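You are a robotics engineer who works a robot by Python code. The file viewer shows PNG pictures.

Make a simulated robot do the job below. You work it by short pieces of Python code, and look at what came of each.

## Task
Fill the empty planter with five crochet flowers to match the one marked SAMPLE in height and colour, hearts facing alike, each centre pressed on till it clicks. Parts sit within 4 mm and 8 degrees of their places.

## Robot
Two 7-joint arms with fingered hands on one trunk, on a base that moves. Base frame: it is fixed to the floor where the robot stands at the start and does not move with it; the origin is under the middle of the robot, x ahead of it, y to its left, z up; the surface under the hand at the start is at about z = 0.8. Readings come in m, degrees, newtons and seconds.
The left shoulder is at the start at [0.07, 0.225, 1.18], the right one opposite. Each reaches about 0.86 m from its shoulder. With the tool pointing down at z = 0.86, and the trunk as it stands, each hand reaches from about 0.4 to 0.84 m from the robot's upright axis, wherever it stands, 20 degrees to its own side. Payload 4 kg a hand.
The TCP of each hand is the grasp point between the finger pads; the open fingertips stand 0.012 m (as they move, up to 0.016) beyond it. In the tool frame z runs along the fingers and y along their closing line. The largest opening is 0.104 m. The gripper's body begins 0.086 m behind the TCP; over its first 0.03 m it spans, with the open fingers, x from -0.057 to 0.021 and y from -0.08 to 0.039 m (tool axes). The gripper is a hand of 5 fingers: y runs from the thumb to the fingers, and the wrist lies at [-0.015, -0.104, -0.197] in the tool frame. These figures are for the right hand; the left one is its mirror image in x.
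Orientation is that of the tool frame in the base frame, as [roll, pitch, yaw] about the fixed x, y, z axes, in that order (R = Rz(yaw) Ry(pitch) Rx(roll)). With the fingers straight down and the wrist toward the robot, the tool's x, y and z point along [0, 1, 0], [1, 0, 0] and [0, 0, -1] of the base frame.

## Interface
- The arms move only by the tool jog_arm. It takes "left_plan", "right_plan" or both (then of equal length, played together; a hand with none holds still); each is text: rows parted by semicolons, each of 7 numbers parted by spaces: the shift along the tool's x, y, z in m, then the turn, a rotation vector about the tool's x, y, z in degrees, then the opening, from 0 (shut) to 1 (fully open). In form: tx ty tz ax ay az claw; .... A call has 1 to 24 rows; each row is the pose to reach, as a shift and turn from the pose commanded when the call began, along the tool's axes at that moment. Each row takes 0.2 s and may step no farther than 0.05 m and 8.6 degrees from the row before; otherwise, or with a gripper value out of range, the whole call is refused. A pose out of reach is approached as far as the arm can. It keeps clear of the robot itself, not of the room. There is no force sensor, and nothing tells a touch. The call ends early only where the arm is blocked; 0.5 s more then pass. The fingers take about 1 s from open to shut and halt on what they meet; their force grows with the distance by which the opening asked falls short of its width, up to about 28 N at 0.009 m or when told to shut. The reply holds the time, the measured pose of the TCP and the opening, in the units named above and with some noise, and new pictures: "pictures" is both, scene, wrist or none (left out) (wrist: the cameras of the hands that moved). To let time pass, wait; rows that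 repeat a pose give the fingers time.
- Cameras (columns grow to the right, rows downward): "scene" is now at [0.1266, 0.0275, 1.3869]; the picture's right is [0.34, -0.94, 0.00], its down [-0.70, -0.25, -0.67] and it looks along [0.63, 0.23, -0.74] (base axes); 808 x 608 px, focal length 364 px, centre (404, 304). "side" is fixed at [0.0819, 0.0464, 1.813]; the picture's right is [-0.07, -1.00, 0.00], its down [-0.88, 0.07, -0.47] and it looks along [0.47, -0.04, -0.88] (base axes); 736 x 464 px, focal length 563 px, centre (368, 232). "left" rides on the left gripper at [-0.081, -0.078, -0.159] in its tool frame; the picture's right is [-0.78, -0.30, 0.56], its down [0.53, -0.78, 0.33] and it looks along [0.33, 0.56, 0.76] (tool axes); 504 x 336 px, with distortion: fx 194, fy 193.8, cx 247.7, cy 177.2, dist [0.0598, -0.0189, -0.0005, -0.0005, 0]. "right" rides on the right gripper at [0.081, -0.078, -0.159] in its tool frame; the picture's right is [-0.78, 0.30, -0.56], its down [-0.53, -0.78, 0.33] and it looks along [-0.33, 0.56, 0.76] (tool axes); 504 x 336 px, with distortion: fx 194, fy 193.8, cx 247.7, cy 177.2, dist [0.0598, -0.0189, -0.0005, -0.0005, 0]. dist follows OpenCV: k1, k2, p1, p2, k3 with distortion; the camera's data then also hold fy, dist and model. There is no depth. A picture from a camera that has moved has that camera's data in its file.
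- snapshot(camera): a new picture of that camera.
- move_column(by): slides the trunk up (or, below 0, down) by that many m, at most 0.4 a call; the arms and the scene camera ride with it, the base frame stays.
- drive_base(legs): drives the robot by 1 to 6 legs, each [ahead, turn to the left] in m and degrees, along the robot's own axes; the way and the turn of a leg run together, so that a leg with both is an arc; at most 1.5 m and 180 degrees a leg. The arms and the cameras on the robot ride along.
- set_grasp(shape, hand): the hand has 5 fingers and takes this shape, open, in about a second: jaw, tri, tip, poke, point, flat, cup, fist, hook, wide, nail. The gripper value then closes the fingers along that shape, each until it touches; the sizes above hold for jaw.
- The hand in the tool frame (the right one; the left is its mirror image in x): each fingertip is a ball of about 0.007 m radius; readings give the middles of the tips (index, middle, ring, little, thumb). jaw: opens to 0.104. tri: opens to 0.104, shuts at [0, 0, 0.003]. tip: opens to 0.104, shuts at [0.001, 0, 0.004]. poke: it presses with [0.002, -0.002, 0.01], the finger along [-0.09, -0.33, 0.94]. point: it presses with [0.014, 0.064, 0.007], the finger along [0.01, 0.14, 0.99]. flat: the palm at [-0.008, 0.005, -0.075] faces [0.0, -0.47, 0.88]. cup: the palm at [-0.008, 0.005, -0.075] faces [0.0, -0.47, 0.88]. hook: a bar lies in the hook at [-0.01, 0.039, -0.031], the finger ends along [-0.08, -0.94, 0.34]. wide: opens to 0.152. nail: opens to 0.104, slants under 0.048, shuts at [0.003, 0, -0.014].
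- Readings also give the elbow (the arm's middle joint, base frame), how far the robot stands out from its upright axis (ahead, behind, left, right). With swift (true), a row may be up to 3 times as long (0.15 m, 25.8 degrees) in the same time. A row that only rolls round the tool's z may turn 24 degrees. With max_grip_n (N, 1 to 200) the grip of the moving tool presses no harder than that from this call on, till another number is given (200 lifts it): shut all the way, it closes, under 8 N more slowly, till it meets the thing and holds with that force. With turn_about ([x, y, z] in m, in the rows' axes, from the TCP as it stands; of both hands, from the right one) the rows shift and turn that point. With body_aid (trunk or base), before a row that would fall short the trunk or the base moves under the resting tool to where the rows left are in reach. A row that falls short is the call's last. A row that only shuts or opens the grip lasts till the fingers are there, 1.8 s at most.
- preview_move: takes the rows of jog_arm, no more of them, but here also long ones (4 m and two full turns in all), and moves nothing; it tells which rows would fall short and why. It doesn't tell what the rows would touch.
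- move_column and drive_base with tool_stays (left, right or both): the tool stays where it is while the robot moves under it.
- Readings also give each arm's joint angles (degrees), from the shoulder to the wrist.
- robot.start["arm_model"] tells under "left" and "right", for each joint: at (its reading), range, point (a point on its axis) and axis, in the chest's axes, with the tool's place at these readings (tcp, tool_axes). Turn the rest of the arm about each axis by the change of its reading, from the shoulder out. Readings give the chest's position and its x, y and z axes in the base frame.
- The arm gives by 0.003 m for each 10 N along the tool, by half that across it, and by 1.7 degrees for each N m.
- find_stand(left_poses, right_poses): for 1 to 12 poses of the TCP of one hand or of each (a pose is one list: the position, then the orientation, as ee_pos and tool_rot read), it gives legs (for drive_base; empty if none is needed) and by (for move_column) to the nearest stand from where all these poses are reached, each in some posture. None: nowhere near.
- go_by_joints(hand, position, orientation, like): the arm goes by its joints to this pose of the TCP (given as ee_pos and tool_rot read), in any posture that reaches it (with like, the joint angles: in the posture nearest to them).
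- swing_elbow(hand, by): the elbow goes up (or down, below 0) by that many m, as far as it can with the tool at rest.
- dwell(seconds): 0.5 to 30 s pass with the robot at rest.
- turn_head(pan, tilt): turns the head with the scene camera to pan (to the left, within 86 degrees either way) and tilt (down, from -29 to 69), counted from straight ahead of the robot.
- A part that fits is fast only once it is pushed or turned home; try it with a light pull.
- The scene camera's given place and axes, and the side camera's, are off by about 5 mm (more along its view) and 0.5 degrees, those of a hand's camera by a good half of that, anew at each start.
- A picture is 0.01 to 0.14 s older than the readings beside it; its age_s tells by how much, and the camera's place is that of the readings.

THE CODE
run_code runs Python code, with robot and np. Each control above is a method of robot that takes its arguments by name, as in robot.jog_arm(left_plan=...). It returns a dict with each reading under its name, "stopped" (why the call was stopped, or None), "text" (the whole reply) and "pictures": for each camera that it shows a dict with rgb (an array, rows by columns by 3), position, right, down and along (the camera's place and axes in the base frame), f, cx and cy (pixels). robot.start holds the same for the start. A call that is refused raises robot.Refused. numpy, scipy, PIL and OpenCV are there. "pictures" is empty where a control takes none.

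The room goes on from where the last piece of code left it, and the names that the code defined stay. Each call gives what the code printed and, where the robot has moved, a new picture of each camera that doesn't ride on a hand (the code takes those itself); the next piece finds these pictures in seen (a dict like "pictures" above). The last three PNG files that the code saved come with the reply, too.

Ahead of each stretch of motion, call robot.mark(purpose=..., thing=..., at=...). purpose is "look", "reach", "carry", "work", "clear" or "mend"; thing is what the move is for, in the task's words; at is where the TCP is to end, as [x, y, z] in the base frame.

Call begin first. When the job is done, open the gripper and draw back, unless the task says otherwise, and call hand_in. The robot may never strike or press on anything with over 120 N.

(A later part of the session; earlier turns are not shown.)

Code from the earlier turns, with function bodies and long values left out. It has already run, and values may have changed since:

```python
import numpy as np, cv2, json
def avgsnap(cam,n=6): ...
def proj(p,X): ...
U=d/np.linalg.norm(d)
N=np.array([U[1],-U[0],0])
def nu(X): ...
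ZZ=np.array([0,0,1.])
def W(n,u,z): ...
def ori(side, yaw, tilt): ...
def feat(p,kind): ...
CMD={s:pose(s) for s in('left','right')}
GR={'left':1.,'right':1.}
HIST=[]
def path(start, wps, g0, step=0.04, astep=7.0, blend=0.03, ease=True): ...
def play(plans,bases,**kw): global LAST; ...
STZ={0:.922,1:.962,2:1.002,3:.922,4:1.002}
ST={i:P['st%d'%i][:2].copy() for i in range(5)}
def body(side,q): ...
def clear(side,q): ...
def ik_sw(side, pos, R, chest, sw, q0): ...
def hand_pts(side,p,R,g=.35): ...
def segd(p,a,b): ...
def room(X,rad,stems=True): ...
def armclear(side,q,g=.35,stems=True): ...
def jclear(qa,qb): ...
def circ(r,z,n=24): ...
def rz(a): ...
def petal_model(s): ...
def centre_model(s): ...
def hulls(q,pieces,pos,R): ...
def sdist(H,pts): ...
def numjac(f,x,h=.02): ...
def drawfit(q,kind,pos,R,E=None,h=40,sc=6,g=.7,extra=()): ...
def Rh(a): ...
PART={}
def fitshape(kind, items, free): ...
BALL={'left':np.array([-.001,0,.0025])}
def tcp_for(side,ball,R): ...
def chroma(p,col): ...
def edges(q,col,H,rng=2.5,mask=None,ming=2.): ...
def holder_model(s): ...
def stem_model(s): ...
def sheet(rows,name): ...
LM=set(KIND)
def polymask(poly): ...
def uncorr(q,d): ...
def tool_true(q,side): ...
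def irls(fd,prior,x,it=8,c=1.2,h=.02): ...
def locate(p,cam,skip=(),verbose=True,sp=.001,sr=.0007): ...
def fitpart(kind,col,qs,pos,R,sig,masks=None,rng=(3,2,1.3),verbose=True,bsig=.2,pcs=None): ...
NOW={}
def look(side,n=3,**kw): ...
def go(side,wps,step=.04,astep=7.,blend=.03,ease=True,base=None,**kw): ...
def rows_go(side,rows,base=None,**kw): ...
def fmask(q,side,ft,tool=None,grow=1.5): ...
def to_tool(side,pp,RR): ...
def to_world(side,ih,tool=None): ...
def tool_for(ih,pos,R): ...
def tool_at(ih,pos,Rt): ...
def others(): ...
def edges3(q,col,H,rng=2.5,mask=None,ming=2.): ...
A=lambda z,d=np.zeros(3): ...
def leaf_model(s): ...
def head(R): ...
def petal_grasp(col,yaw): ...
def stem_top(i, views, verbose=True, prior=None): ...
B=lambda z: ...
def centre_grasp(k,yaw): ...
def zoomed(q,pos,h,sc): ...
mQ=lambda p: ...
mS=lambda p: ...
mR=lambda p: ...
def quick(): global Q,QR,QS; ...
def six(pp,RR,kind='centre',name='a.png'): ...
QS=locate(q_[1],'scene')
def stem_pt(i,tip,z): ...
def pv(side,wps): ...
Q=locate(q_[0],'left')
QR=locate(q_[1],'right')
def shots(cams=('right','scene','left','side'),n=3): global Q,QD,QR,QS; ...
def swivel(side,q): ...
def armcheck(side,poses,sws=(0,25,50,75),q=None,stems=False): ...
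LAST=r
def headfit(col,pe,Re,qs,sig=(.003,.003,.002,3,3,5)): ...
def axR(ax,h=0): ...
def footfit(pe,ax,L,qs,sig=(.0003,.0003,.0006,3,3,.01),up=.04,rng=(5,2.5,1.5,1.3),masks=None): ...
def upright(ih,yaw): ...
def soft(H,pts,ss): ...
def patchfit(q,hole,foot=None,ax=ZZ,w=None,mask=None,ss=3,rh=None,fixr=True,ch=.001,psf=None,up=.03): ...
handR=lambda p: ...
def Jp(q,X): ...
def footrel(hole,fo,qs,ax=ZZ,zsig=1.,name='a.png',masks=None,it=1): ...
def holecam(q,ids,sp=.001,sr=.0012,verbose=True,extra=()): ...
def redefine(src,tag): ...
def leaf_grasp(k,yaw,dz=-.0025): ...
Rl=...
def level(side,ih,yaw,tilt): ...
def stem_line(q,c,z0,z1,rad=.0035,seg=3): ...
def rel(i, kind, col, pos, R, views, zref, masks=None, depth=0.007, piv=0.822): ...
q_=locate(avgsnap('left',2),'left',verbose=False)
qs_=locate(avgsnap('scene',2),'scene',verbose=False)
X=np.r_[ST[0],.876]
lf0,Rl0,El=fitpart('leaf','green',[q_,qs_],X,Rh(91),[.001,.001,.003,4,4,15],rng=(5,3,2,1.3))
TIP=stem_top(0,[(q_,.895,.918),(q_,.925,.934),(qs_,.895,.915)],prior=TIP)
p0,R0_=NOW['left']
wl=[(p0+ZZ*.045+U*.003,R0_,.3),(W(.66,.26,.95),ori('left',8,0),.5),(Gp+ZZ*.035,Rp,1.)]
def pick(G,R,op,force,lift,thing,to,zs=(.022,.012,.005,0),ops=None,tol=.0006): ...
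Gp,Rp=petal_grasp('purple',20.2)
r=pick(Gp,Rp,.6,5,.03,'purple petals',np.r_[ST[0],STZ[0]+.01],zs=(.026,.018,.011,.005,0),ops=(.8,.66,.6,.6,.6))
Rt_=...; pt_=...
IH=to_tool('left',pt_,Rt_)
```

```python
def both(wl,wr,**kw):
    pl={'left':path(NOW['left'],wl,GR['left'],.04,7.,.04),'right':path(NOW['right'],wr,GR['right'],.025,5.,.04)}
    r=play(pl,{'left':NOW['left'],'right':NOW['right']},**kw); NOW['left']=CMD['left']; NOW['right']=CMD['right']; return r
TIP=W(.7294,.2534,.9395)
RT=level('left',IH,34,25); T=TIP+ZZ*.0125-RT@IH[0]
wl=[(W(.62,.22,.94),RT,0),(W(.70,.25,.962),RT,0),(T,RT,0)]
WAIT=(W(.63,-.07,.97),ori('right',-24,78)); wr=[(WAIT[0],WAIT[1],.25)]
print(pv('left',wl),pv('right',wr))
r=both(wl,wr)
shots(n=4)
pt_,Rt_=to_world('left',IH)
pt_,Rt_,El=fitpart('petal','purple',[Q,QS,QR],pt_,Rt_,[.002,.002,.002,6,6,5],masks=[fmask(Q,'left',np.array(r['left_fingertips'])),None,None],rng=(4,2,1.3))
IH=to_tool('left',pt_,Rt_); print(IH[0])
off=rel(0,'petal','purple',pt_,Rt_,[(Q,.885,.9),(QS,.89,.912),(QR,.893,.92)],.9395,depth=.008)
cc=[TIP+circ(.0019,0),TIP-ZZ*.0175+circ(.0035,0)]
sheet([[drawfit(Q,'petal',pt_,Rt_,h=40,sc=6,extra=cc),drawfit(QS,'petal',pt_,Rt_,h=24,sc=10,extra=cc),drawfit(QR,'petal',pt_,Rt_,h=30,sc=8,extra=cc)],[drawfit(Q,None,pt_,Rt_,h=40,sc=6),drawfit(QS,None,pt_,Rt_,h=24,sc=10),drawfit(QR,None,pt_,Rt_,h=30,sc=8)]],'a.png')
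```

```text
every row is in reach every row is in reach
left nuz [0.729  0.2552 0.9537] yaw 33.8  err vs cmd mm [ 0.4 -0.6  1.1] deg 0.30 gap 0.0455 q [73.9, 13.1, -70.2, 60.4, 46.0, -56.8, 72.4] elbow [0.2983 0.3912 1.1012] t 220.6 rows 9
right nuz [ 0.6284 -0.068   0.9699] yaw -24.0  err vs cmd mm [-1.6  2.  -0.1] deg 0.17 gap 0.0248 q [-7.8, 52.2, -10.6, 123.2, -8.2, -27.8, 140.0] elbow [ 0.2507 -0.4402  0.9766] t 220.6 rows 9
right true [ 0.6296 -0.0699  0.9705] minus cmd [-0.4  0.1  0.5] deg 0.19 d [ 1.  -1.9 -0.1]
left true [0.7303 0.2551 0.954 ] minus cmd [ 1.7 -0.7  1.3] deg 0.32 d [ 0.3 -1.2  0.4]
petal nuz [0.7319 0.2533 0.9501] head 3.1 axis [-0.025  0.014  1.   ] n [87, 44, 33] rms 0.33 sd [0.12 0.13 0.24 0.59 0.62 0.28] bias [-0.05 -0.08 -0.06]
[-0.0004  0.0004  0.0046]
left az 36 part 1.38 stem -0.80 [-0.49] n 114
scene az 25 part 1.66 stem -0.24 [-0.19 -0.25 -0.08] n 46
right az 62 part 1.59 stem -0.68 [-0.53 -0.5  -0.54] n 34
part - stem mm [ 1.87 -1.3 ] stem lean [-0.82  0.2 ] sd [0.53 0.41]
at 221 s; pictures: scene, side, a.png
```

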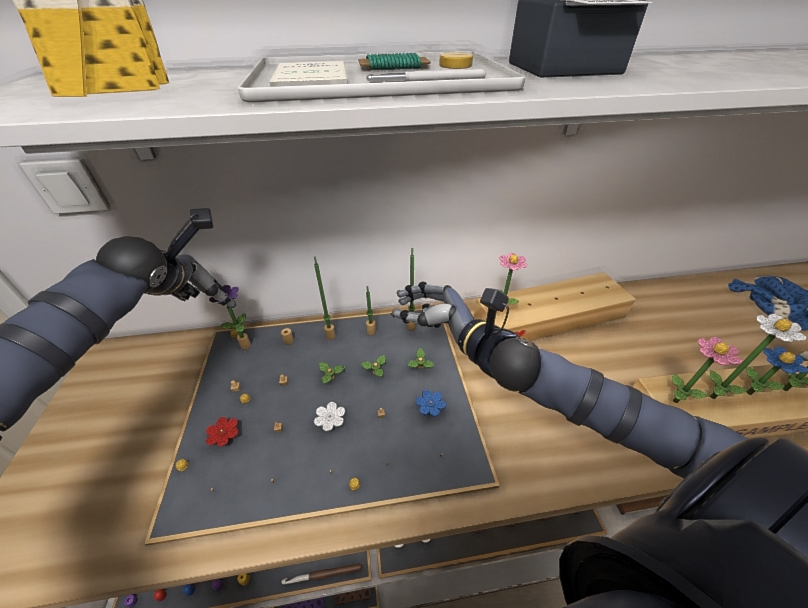

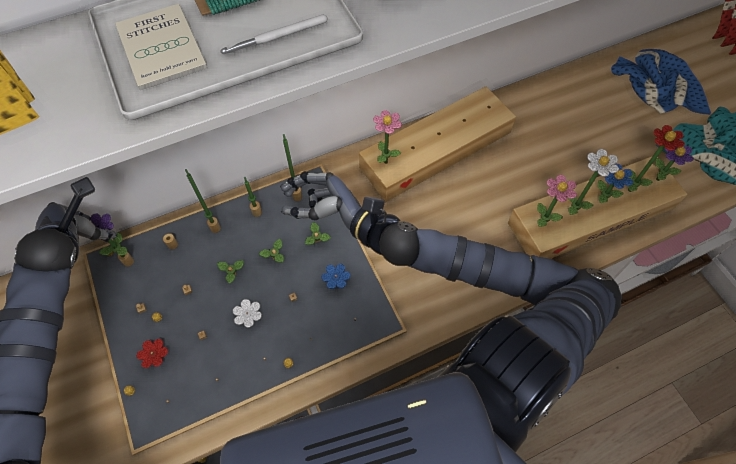

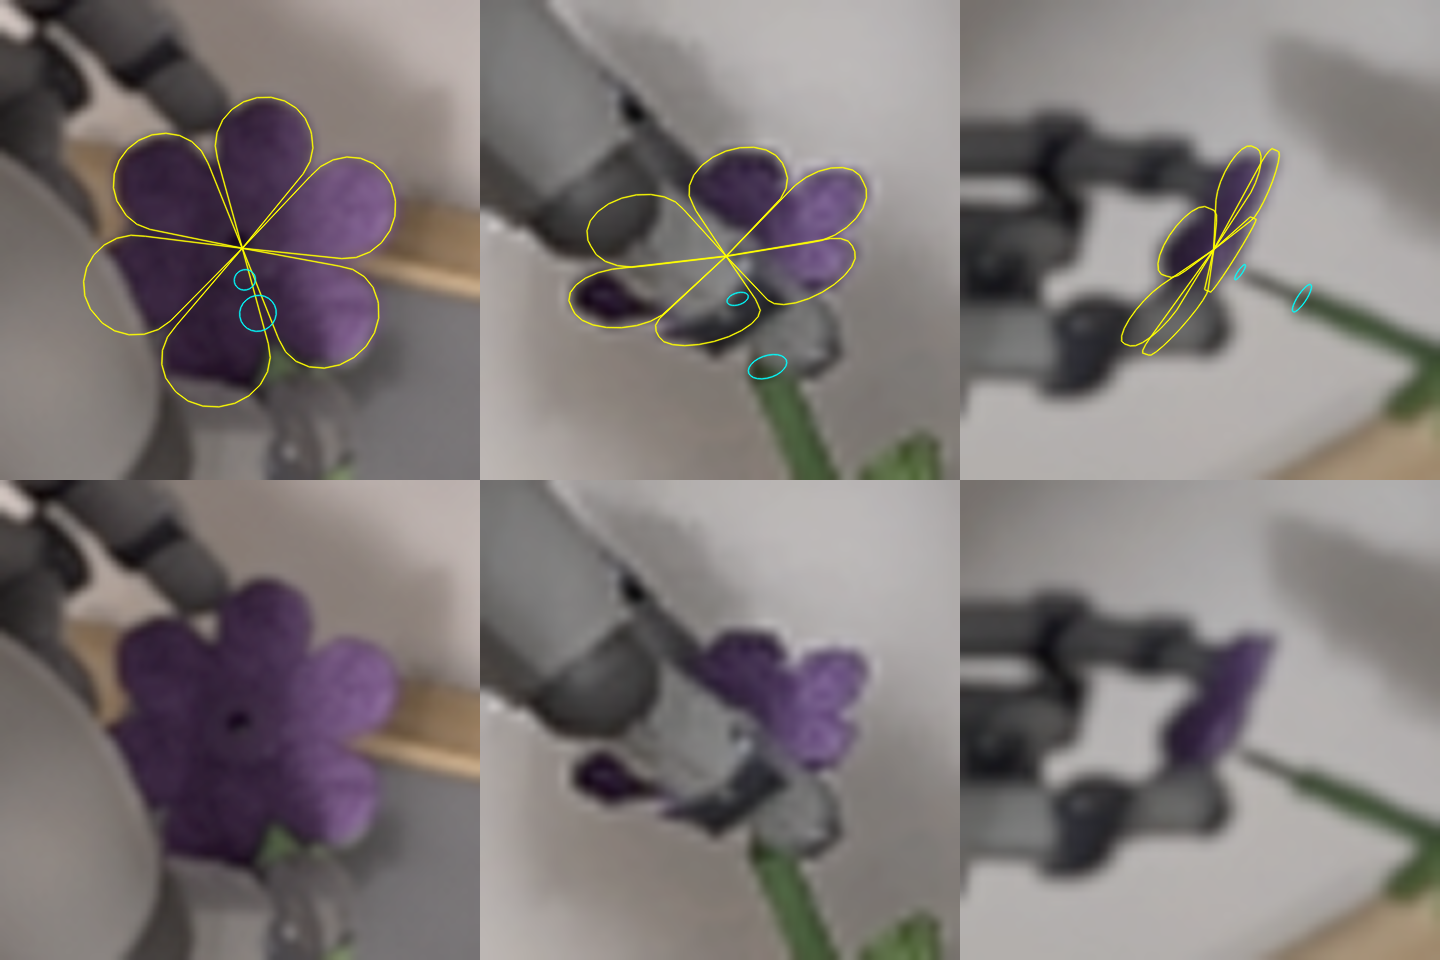

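```python
p0,R0_=CMD['left']; d=-N*.0025+U*.0007
r=rows_go('left',[(p0+d-ZZ*z,R0_,0) for z in(0,.0005,.003,.0055,.008)],base=CMD['left'])
shots(n=3)
pt_,Rt_=to_world('left',IH)
pt_,Rt_,El=fitpart('petal','purple',[Q,QS,QR],pt_,Rt_,[.002,.002,.002,6,6,5],masks=[fmask(Q,'left',np.array(r['left_fingertips'])),None,None],rng=(4,2,1.3))
print(to_tool('left',pt_,Rt_)[0])
off=rel(0,'petal','purple',pt_,Rt_,[(QS,.89,.906),(QR,.893,.92)],.9395,depth=.008)
sheet([[drawfit(Q,None,pt_,Rt_,h=40,sc=6),drawfit(QS,None,pt_,Rt_,h=24,sc=10),drawfit(QR,None,pt_,Rt_,h=30,sc=8)]],'a.png')
```

```text
left nuz [0.7293 0.2556 0.9457] yaw 33.9  err vs cmd mm [ 3.2 -0.9  1.1] deg 0.17 gap 0.0445 q [73.0, 13.4, -70.4, 60.9, 45.1, -56.3, 72.9] elbow [0.2969 0.3905 1.0957] t 222.0 rows 5
right true [ 0.6297 -0.0701  0.9706] minus cmd [-0.3 -0.1  0.6] deg 0.18 d [ 1.  -2.  -0.2]
left true [0.7283 0.2554 0.9459] minus cmd [ 2.2 -1.1  1.2] deg 0.22 d [-0.2  0.6 -0.6]
petal nuz [0.7293 0.2538 0.9413] head 1.9 axis [-0.036 -0.003  0.999] n [88, 43, 35] rms 0.21 sd [0.11 0.12 0.2  0.57 0.61 0.29] bias [ 0.04 -0.09 -0.07]
[ 0.0003 -0.0001  0.0049]
scene az 25 part -0.10 stem -0.34 [-0.25 -0.31 -0.16] n 43
right az 62 part -1.02 stem -1.21 [-0.91 -0.9  -0.95] n 36
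part - stem mm [ 0.09 -0.22] stem lean [-1.42 -0.24] sd [0.53 0.46]
at 222 s; pictures: scene, side, a.png
```

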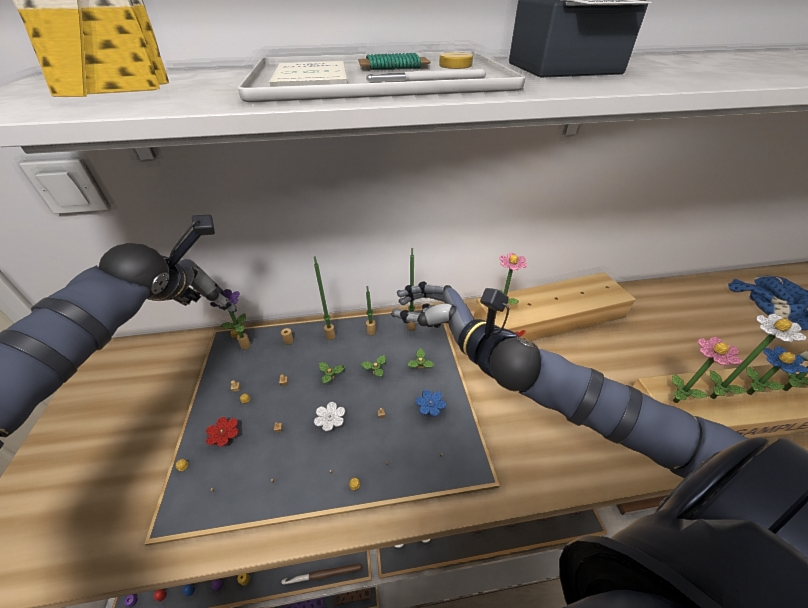

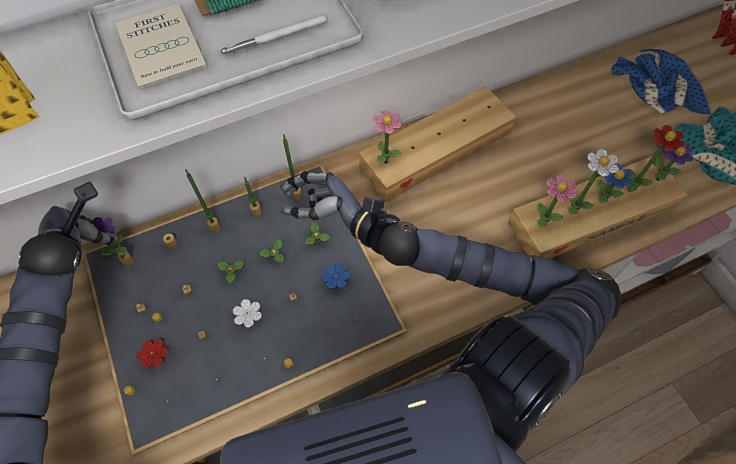

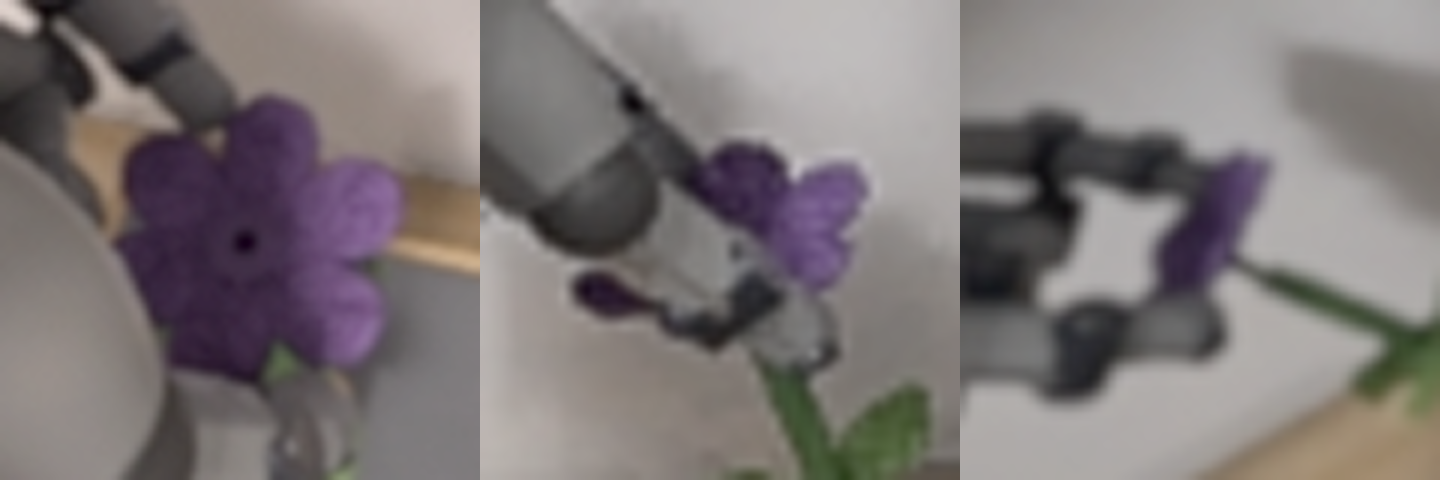

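```python
p0,R0_=CMD['left']; d=N*.0004
r=rows_go('left',[(p0+d-ZZ*z,R0_,0) for z in(.003,.006,.009,.0105)],base=CMD['left'])
p0=CMD['left'][0]
robot.mark(purpose='clear',thing='purple petals',at=(p0+ZZ*.03).tolist())
r=rows_go('left',[(p0,R0_,.6),(p0+ZZ*.01,R0_,.6),(p0+ZZ*.028,R0_,.6)],base=CMD['left'])
shots(n=4)
pe,Re,El=fitpart('petal','purple',[Q,QS,QR],np.r_[ST[0],STZ[0]+.0085],Rt_,[.002,.002,.002,4,4,5],masks=[fmask(Q,'left',np.array(r['left_fingertips'])),None,None],rng=(4,2,1.3))
TIP=stem_top(0,[(QS,.89,.906),(QR,.893,.915)],prior=pe)
sheet([[drawfit(Q,None,pe,Re,h=40,sc=6),drawfit(QS,None,pe,Re,h=24,sc=10),drawfit(QR,None,pe,Re,h=30,sc=8)]],'a.png')
print(nu(PART['c2'][0]))
```

```text
left nuz [0.727  0.2561 0.936 ] yaw 34.0  err vs cmd mm [ 0.5 -0.4  1.8] deg 0.12 gap 0.0445 q [72.1, 13.3, -70.5, 60.5, 44.5, -55.3, 73.0] elbow [0.2933 0.391  1.0932] t 223.1 rows 4
left nuz [0.7275 0.2565 0.9639] yaw 34.0  err vs cmd mm [1.  0.1 1.8] deg 0.12 gap 0.0663 q [75.0, 13.9, -70.9, 61.9, 46.7, -57.8, 73.2] elbow [0.2944 0.3923 1.1064] t 224.8 rows 3
right true [ 0.6294 -0.0701  0.9707] minus cmd [-0.6 -0.1  0.7] deg 0.18 d [ 1.  -1.9 -0.3]
left true [0.7275 0.256  0.964 ] minus cmd [ 1.  -0.5  1.9] deg 0.23 d [ 0.4 -0.3 -0.2]
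petal nuz [0.7305 0.2542 0.9293] head 2.7 axis [ 0.004 -0.004  1.   ] n [88, 58, 47] rms 0.23 sd [0.12 0.13 0.18 0.57 0.5  0.34] bias [-0.04 -0.08 -0.1 ]
stem 0 tip [0.7295 0.2535 0.9395] lean mm [-0.22  0.1 ] sd [0.78 0.72] [(np.float64(0.04), np.float64(7.5)), (np.float64(-0.4), np.float64(6.4))]
[0.5897 0.2308 0.8092]
at 225 s; pictures: scene, side, a.png
```

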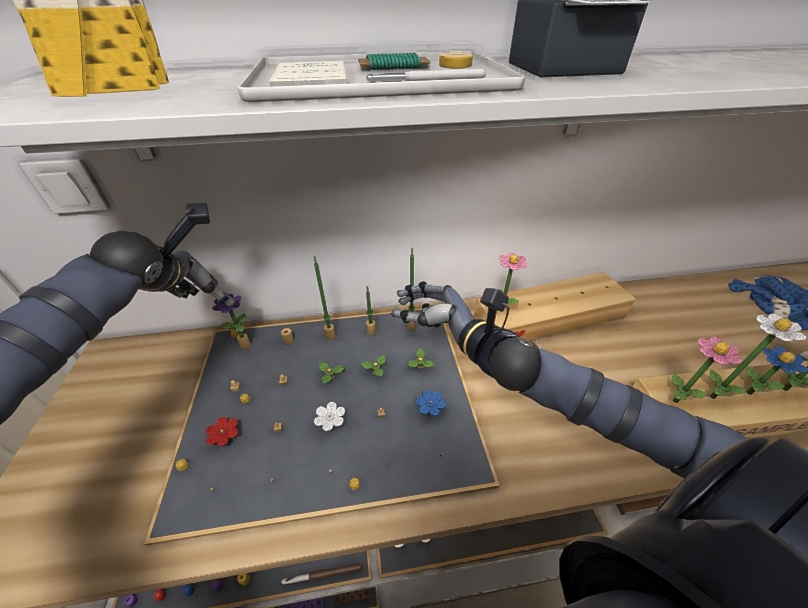

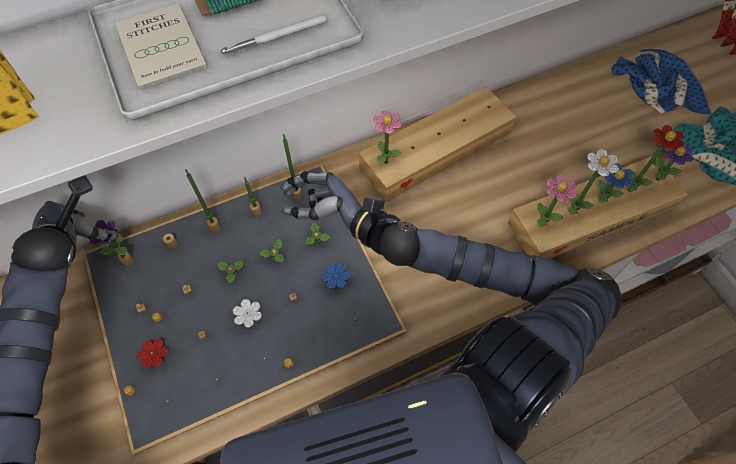

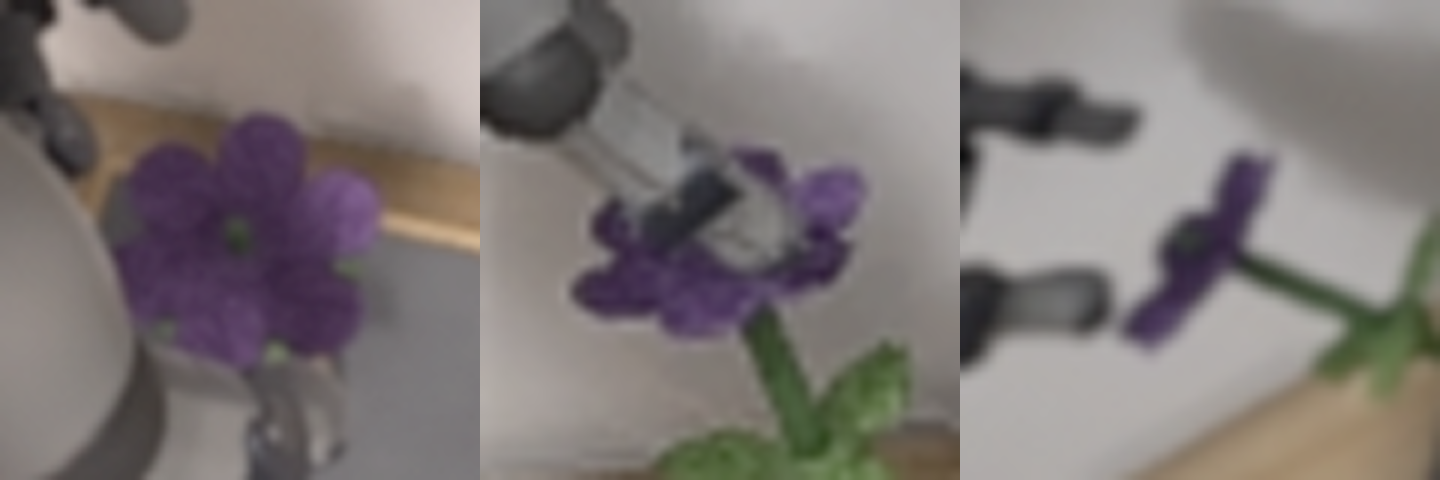

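```python
pe0,Re0=pe,Re
Gc,Rc_=centre_grasp('c2',-10); Gc=Gc+ZZ*.0003
robot.mark(purpose='reach',thing='yellow centre',at=Gc.tolist())
wl=[(W(.66,.25,.955),ori('left',20,25),.5),(Gc+ZZ*.06+N*.01,Rc_,.3),(Gc+ZZ*.018,Rc_,.3)]
r=go('left',wl,blend=.04)
LM.discard('c2'); shots(('left','scene'))
pc,Rc2,El=fitpart('centre','yellow',[Q,QS],*PART['c2'],[.002,.002,.0005,1,1,.1],masks=[fmask(Q,'left',np.array(r['left_fingertips'])),None])
sheet([[drawfit(Q,None,pc,Re,h=60,sc=5),drawfit(Q,'centre',pc,Rc2,h=20,sc=15)]],'a.png')
```

```text
left nuz [0.5909 0.2329 0.8345] yaw -10.2  err vs cmd mm [ 0.9  0.1 -2.4] deg 0.47 gap 0.0296 q [59.9, 29.7, -72.6, 76.3, 79.7, -43.3, 15.3] elbow [0.2161 0.4566 1.0396] t 227.0 rows 9
left true [0.5911 0.2335 0.8348] minus cmd [ 1.   0.8 -2.2] deg 0.42 d [-0.6 -0.  -0.2]
centre nuz [0.5894 0.2308 0.809 ] head 1.0 axis [-0.     0.002  1.   ] n [33, 27] rms 0.35 sd [0.25 0.15 0.38 0.96 0.99 0.1 ] bias [-0.08 -0.23]
at 227 s; pictures: scene, side, a.png
```

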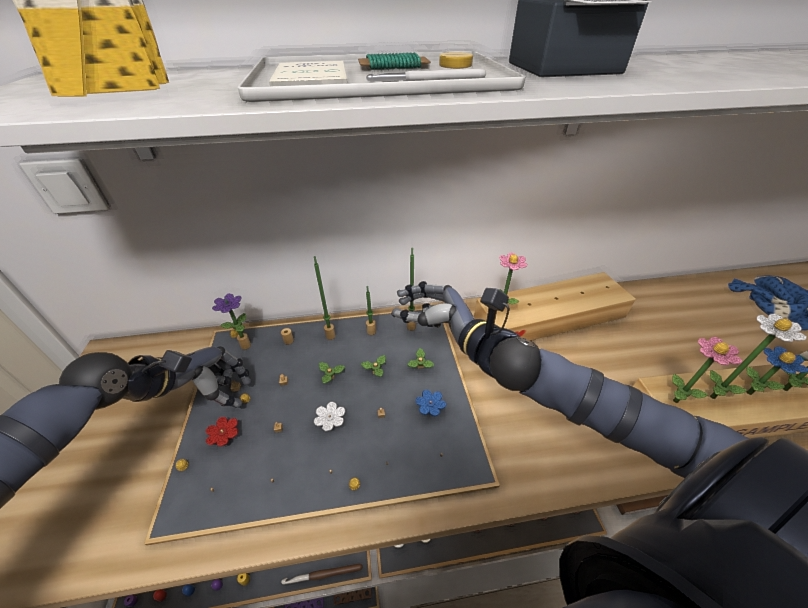

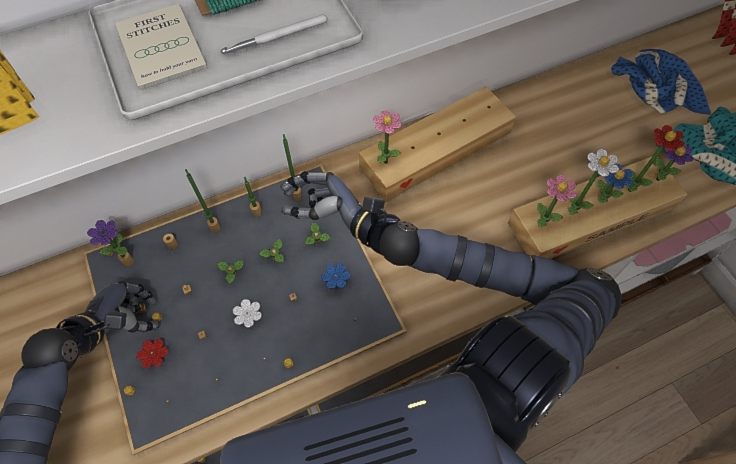

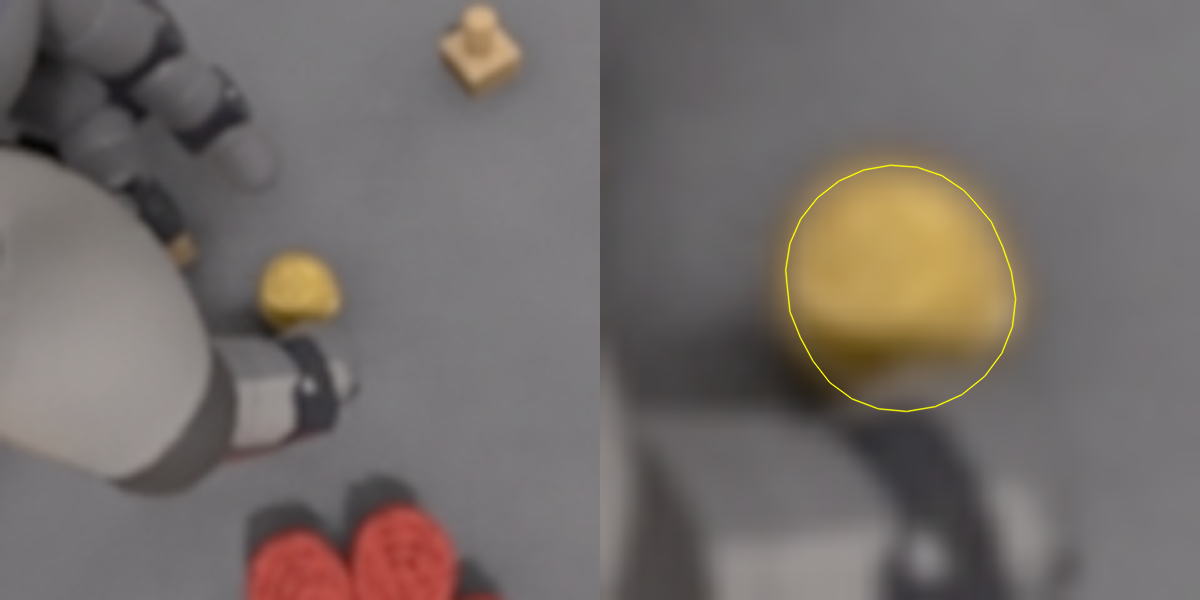

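```python
PART['c2']=(pc,PART['c2'][1]); Gc,Rc_=centre_grasp('c2',-10); Gc=Gc+ZZ*.0003
def pickc(k,yaw,to,force=5):
    Gc,Rc_=centre_grasp(k,yaw); Gc=Gc+ZZ*(.0003+PART[k][0][2]-.8092)
    p0=NOW['left'][0]; h=p0[2]-Gc[2]
    r=rows_go('left',[(Gc+ZZ*z+(p0-Gc)*np.array([1,1,0])*(z/h)**2,Rc_,.3) for z in(.011,.005,.0015,0)])
    shots(('left',),n=2); e=Gc-NOW['left'][0]; print('off mm',(nu(e)*1000).round(2))
    if np.linalg.norm(e)>.003: print('NOT CLOSING'); return None
    e[2]=np.clip(e[2],-.0005,.001); pc_=CMD['left'][0]+(e if np.linalg.norm(e[:2])>.0006 else 0); Rk=CMD['left'][1]
    r=rows_go('left',([(pc_,Rk,.3)] if np.linalg.norm(e[:2])>.0006 else [])+[(pc_,Rk,0)],base=CMD['left'],max_grip_n=force); print(r['left_fingertips'][0],r['left_fingertips'][4])
    if not .008<r['left_finger_gap']<.0185: print('ODD GAP'); return None
    robot.mark(purpose='carry',thing='yellow centre',at=list(map(float,to)))
    r=rows_go('left',[(pc_+ZZ*z,Rk,0) for z in(.004,.014,.028)],base=CMD['left']); shots(('left',),n=2)
    tp,tR=NOW['left']; g=tp+tR@BALL['left']-ZZ*.008
    pc,R2,El=fitpart('centre','yellow',[Q],g,np.eye(3),[.002,.002,.001,4,4,.1],masks=[fmask(Q,'left',np.array(r['left_fingertips']))],rng=(4,2,1.3))
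    sheet([[drawfit(Q,None,pc,R2,h=24,sc=12),drawfit(Q,'centre',pc,R2,h=24,sc=12)]],'b.png')
    ih=to_tool('left',pc,R2); print('in hand',ih[0],len(El[0])); return ih if len(El[0])>12 else None
TIP=W(.7300,.2539,.9395)
IH=pickc('c2',-10,TIP)
if IH is not None:
    RT=ori('left',22,25); T=TIP+ZZ*.008-RT@IH[0]
    r=go('left',[(W(.64,.245,.93),ori('left',12,25),0),(W(.70,.255,.968),RT,0),(T,RT,0)],blend=.04)
    shots(n=3)
    pc,Rc2=to_world('left',IH)
    pc,Rc2,El=fitpart('centre','yellow',[Q,QS,QR],pc,Rc2,[.002,.002,.002,5,5,.1],masks=[fmask(Q,'left',np.array(r['left_fingertips'])),None,None],rng=(4,2,1.3))
    IH=to_tool('left',pc,Rc2); print(IH[0])
    pe,Re=headfit('purple',pe0,Re0,[Q,QS,QR]); six(pc,Rc2)
```

```text
left nuz [0.59   0.2328 0.8211] yaw -10.0  err vs cmd mm [0.3 0.1 2.4] deg 0.19 gap 0.0297 q [58.8, 28.9, -72.7, 74.6, 79.8, -42.7, 14.1] elbow [0.2136 0.449  1.033 ] t 228.1 rows 4
left true [0.5897 0.233  0.8202] minus cmd [-0.   0.3  1.5] deg 0.22 d [0.1 0.7 0.6]
off mm [ 0.04 -0.33 -1.5 ]
left nuz [0.5896 0.2326 0.8211] yaw -10.0  err vs cmd mm [-0.1 -0.1  2.4] deg 0.20 gap 0.0078 q [58.8, 28.8, -72.7, 74.6, 79.8, -42.7, 14.1] elbow [0.2136 0.449  1.033 ] t 229.0 rows 1
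[-0.0011, 0.0104, 0.0055] [-0.0013, -0.0158, 0.0032]
ODD GAP
at 229 s; pictures: scene, side
```

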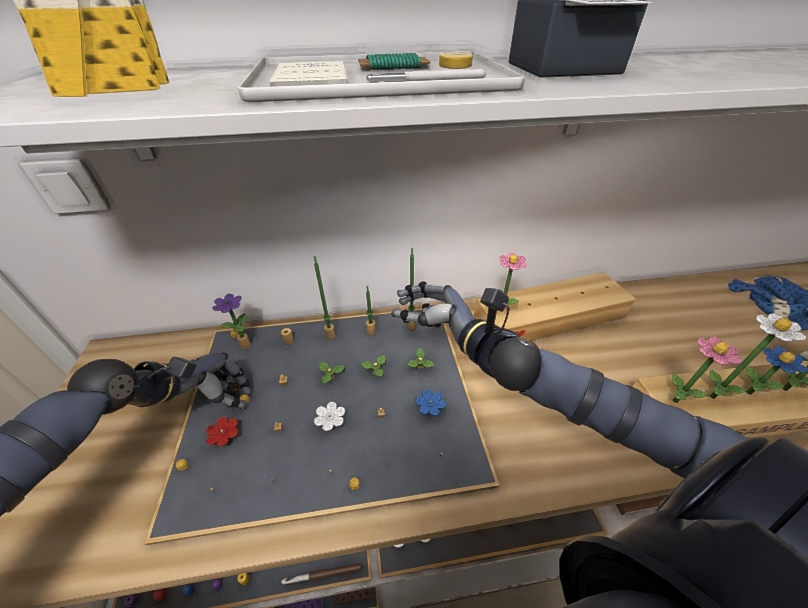

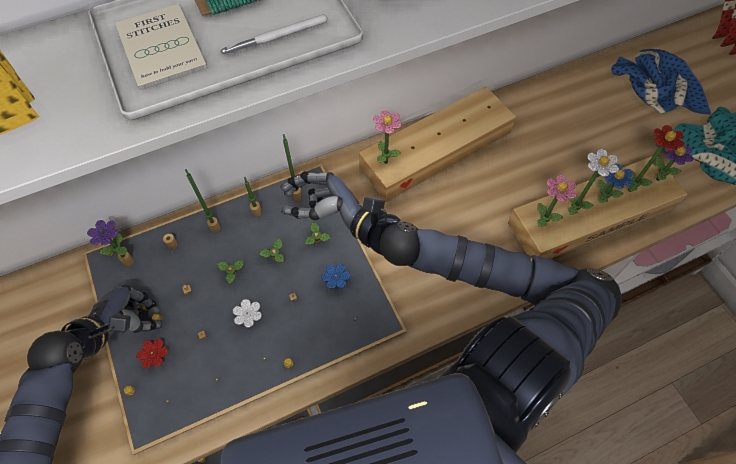

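```python
shots(('left','scene'),n=3)
ft=np.array(LAST['left_fingertips']); tp,tR=NOW['left']
pc,Rc2,El=fitpart('centre','yellow',[Q,QS],*PART['c2'],[.002,.002,.0005,1,1,.1],masks=[fmask(Q,'left',ft),None],rng=(4,2,1.3))
print([nu(tp+tR@(f_+[-.001,0,-.001])) for f_ in ft[[0,4]]], to_tool('left',pc,Rc2)[0])
sheet([[drawfit(Q,None,pc,Re,h=30,sc=10),drawfit(QS,None,pc,Rc2,h=20,sc=15)]],'a.png')
for h in HIST:
    if h[0]=='left': print(nu(h[1]),np.round(h[5][0],4),np.round(h[5][4],4)) if abs(nu(h[1])[0]-.682)<.01 and nu(h[1])[2]<.87 else None
```

```text
left true [0.5894 0.233  0.8201] minus cmd [-0.3  0.3  1.4] deg 0.22 d [-0.   0.7  0.7]
centre nuz [0.5877 0.2312 0.8089] head 1.0 axis [-0.003  0.003  1.   ] n [16, 24] rms 0.29 sd [0.37 0.18 0.4  0.98 0.99 0.1 ] bias [-0.2  -0.03]
[array([0.599 , 0.2274, 0.8169]), array([0.5733, 0.2328, 0.8191])] [ 0.0028 -0.0014  0.011 ]
[0.6805 0.087  0.8274] [0.0002 0.0218 0.0045] [-0.0003 -0.0238  0.0024]
[0.6817 0.0883 0.8221] [-0.001   0.0114  0.0053] [-0.0003 -0.0162  0.0039]
[0.6819 0.0865 0.8501] [-0.0003  0.0109  0.0052] [-0.0002 -0.0169  0.0024]
at 229 s; pictures: a.png
```

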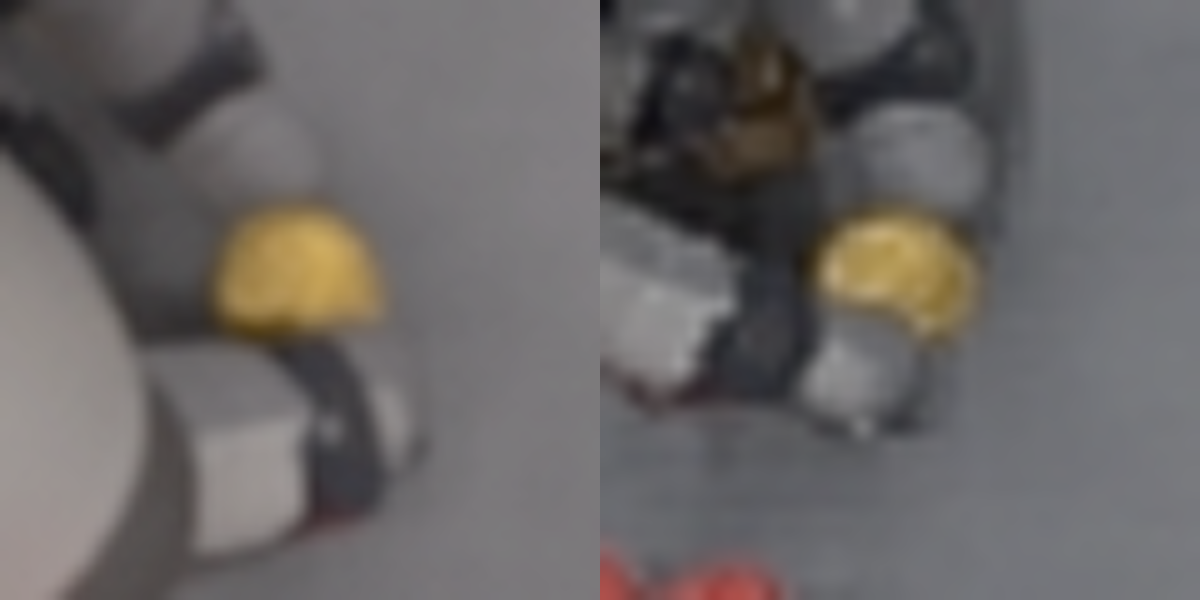

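```python
def liftc(to):
    pc_,Rk=CMD['left']
    robot.mark(purpose='carry',thing='yellow centre',at=list(map(float,to)))
    r=rows_go('left',[(pc_+ZZ*z,Rk,0) for z in(.004,.014,.028)],base=CMD['left']); shots(('left',),n=2)
    tp,tR=NOW['left']; g=tp+tR@np.array([.0028,-.0014,.011])
    pc,R2,El=fitpart('centre','yellow',[Q],g,np.eye(3),[.001,.001,.0007,4,4,.1],masks=[fmask(Q,'left',np.array(r['left_fingertips']))],rng=(4,2,1.3))
    sheet([[drawfit(Q,None,pc,R2,h=24,sc=12),drawfit(Q,'centre',pc,R2,h=24,sc=12)]],'b.png')
    uv=proj(Q,pc+ZZ*.009).round().astype(int); yel=feat(Q,'yellow')[uv[1]-2:uv[1]+3,uv[0]-2:uv[0]+3].mean()
    ih=to_tool('left',pc,R2); print('in hand',ih[0],len(El[0]),'yellow',yel,r['left_fingertips'][0],r['left_fingertips'][4]); return ih if yel>30 and r['left_fingertips'][0][1]-r['left_fingertips'][4][1]>.022 else None
def fitc(col,pe0,Re0,cams=None):
    global pc,Rc2,IH,pe,Re
    shots(n=3); qs=cams or [Q,QS,QR]
    pc,Rc2=to_world('left',IH)
    pc,Rc2,El=fitpart('centre','yellow',qs,pc,Rc2,[.002,.002,.002,5,5,.1],masks=[fmask(Q,'left',np.array(LAST['left_fingertips']))]+[None]*(len(qs)-1),rng=(4,2,1.3))
    IH=to_tool('left',pc,Rc2); print('in hand',IH[0],LAST['left_fingertips'][0],LAST['left_fingertips'][4])
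    pe,Re=headfit(col,pe0,Re0,qs); six(pc,Rc2); print('centre - petal mm',(nu(pc-pe)*1000).round(2))
IH=liftc(TIP)
if IH is not None:
    RT=ori('left',22,25); T=TIP+ZZ*.008-RT@IH[0]
    r=go('left',[(W(.64,.245,.93),ori('left',12,25),0),(W(.70,.255,.968),RT,0),(T,RT,0)],blend=.04)
    fitc('purple',pe0,Re0)
```

```text
left nuz [0.5899 0.2317 0.848 ] yaw -10.0  err vs cmd mm [ 0.2 -1.1  1.3] deg 0.23 gap 0.0061 q [60.7, 30.0, -72.0, 77.6, 79.2, -45.2, 17.0] elbow [0.2159 0.4578 1.0456] t 230.1 rows 3
left true [0.5897 0.2329 0.8469] minus cmd [-0.   0.2  0.2] deg 0.24 d [-0.9  1.1  0.7]
centre nuz [0.588  0.2319 0.8357] head -20.6 axis [-0.01  -0.013  1.   ] n [18] rms 0.13 sd [0.56 0.26 0.67 2.88 3.75 0.1 ] bias [-0.12]
in hand [ 0.0035 -0.0015  0.0107] 18 yellow 82.06 [-0.0011, 0.0104, 0.0055] [0.0, -0.0153, 0.0033]
left nuz [0.7289 0.2556 0.9589] yaw 21.7  err vs cmd mm [-2.  -0.1  0.2] deg 0.35 gap 0.0051 q [75.4, 13.1, -69.6, 55.3, 58.8, -53.0, 52.1] elbow [0.297  0.3904 1.1089] t 232.2 rows 8
right true [ 0.6299 -0.0703  0.9705] minus cmd [-0.1 -0.3  0.5] deg 0.18 d [ 1.  -2.  -0.2]
left true [0.7301 0.2558 0.9588] minus cmd [-0.7  0.1  0. ] deg 0.40 d [-0.2 -1.3  0.9]
centre nuz [0.7305 0.2536 0.9448] head 11.2 axis [-0.074  0.036  0.997] n [15, 14, 17] rms 0.44 sd [0.52 0.48 0.45 3.79 3.81 0.1 ] bias [ 0.17  0.23 -0.2 ]
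in hand [ 0.0039 -0.0004  0.0136] [-0.0011, 0.0104, 0.0055] [-0.001, -0.0142, 0.0042]
petal nuz [0.73   0.254  0.9294] head 2.1 axis [ 0.008 -0.007  1.   ] n [106, 54, 50] rms 0.26 sd [0.09 0.11 0.18 0.54 0.51 0.27] bias [ 0.1   0.03 -0.02]
centre - petal mm [ 0.52 -0.35 15.42]
at 232 s; pictures: scene, side, b.png, a.png
```

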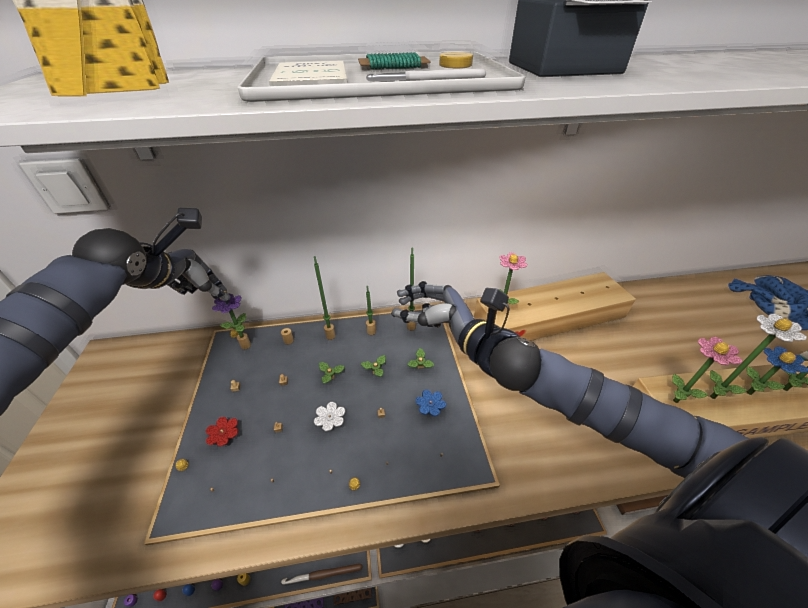

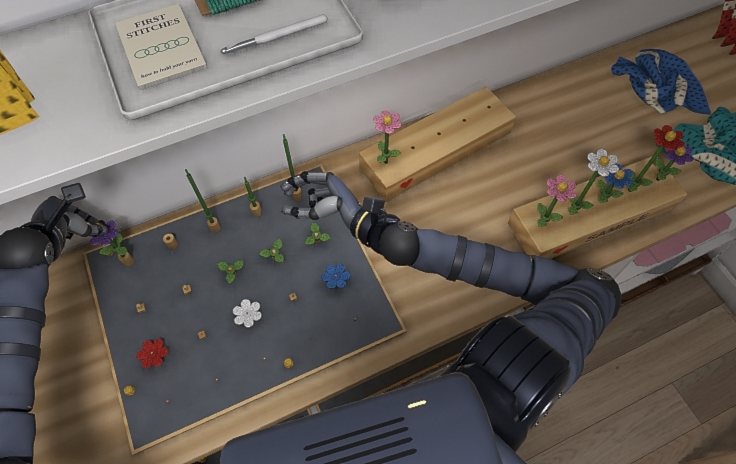

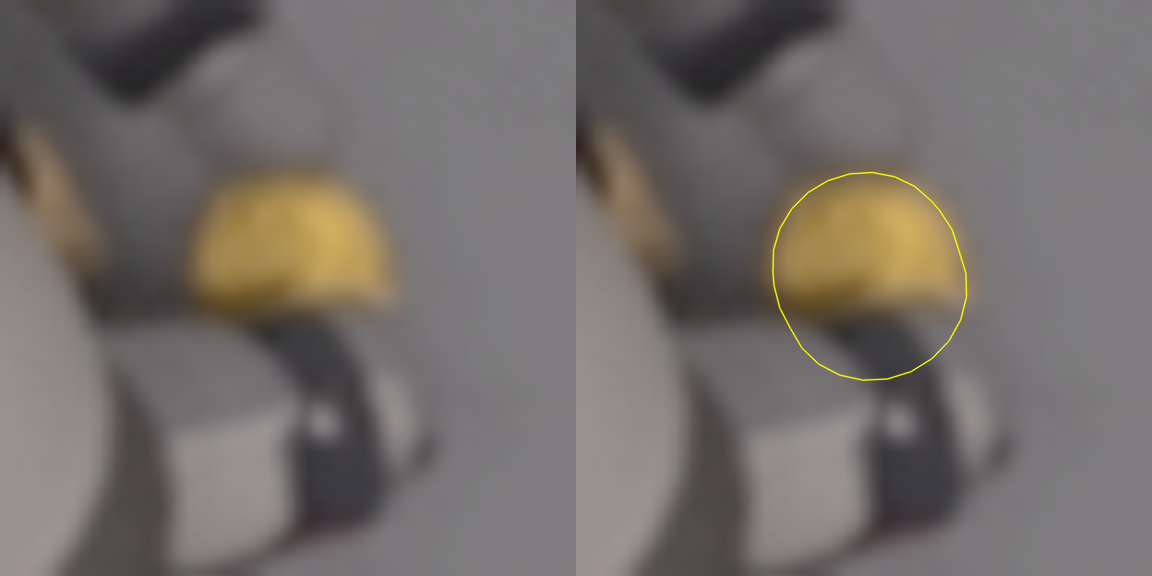

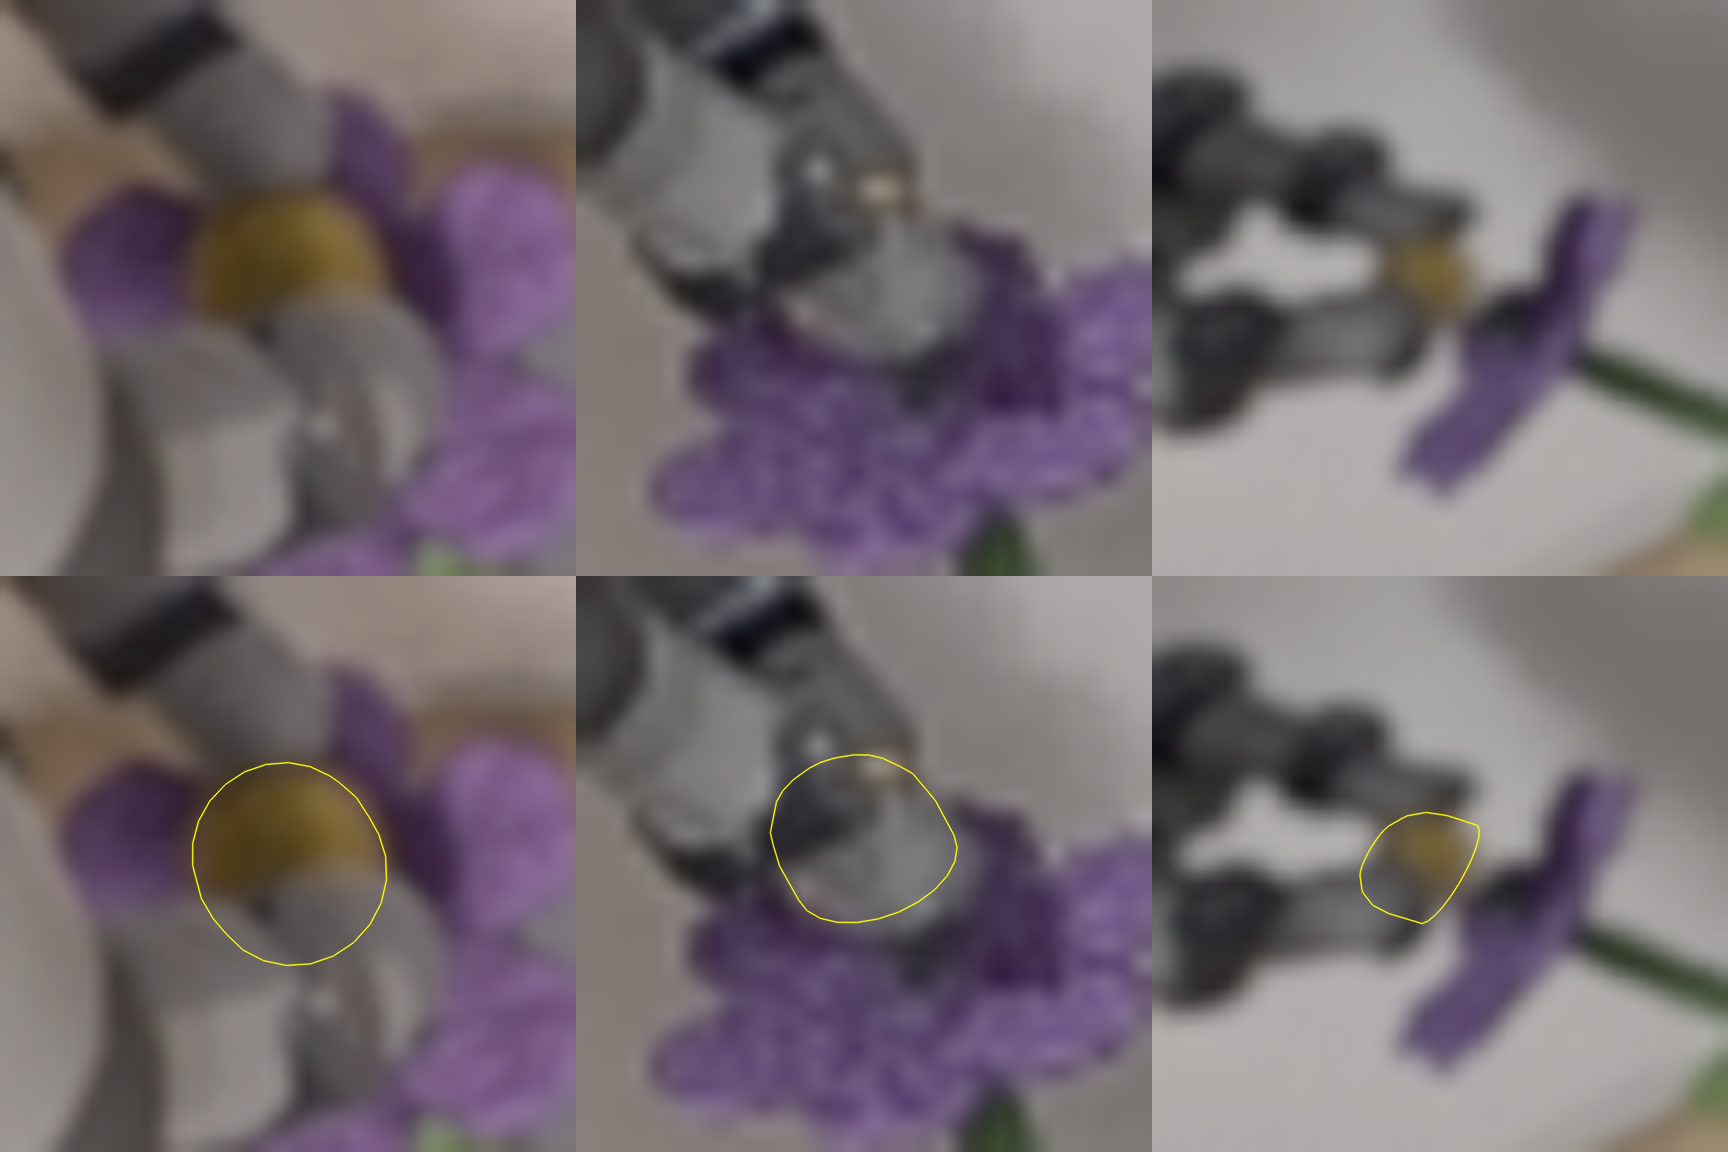

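```python
p0,R0_=CMD['left']; d=-N*.0004
r=rows_go('left',[(p0+d-ZZ*z,R0_,0) for z in(.003,.006,.009)],base=CMD['left'])
shots(n=3)
pc,Rc2=to_world('left',IH)
pc,Rc2,El=fitpart('centre','yellow',[Q,QR],pc,Rc2,[.001,.001,.002,4,4,.1],masks=[fmask(Q,'left',np.array(LAST['left_fingertips'])),None],rng=(3,2,1.3))
print('in hand',to_tool('left',pc,Rc2)[0],LAST['left_fingertips'][0],LAST['left_fingertips'][4])
pe,Re=headfit('purple',pe0,Re0,[Q,QS,QR]); six(pc,Rc2); print('centre - petal mm',(nu(pc-pe)*1000).round(2))
```

```text
left nuz [0.7297 0.2568 0.9501] yaw 21.8  err vs cmd mm [-0.8  1.1  0.4] deg 0.29 gap 0.0058 q [74.7, 12.9, -69.7, 54.9, 58.4, -52.2, 52.0] elbow [0.2979 0.3887 1.1055] t 233.1 rows 3
right true [ 0.6299 -0.0704  0.9705] minus cmd [-0.1 -0.4  0.5] deg 0.19 d [ 0.9 -2.  -0.3]
left true [0.7305 0.2565 0.9501] minus cmd [0.1 0.8 0.4] deg 0.35 d [ 0.2 -1.   0.4]
centre nuz [0.7313 0.2548 0.9359] head 11.1 axis [-0.052  0.015  0.999] n [14, 16] rms 0.39 sd [0.46 0.45 0.47 3.28 3.37 0.1 ] bias [ 0.17 -0.  ]
in hand [0.0043 0.0001 0.0137] [-0.0012, 0.0096, 0.0047] [-0.001, -0.0142, 0.0042]
petal nuz [0.73   0.2541 0.9296] head 1.9 axis [ 0.001 -0.014  1.   ] n [101, 52, 49] rms 0.31 sd [0.1  0.12 0.18 0.61 0.47 0.28] bias [-0.09 -0.04 -0.02]
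centre - petal mm [1.3  0.7  6.28]
at 233 s; pictures: scene, side, a.png
```

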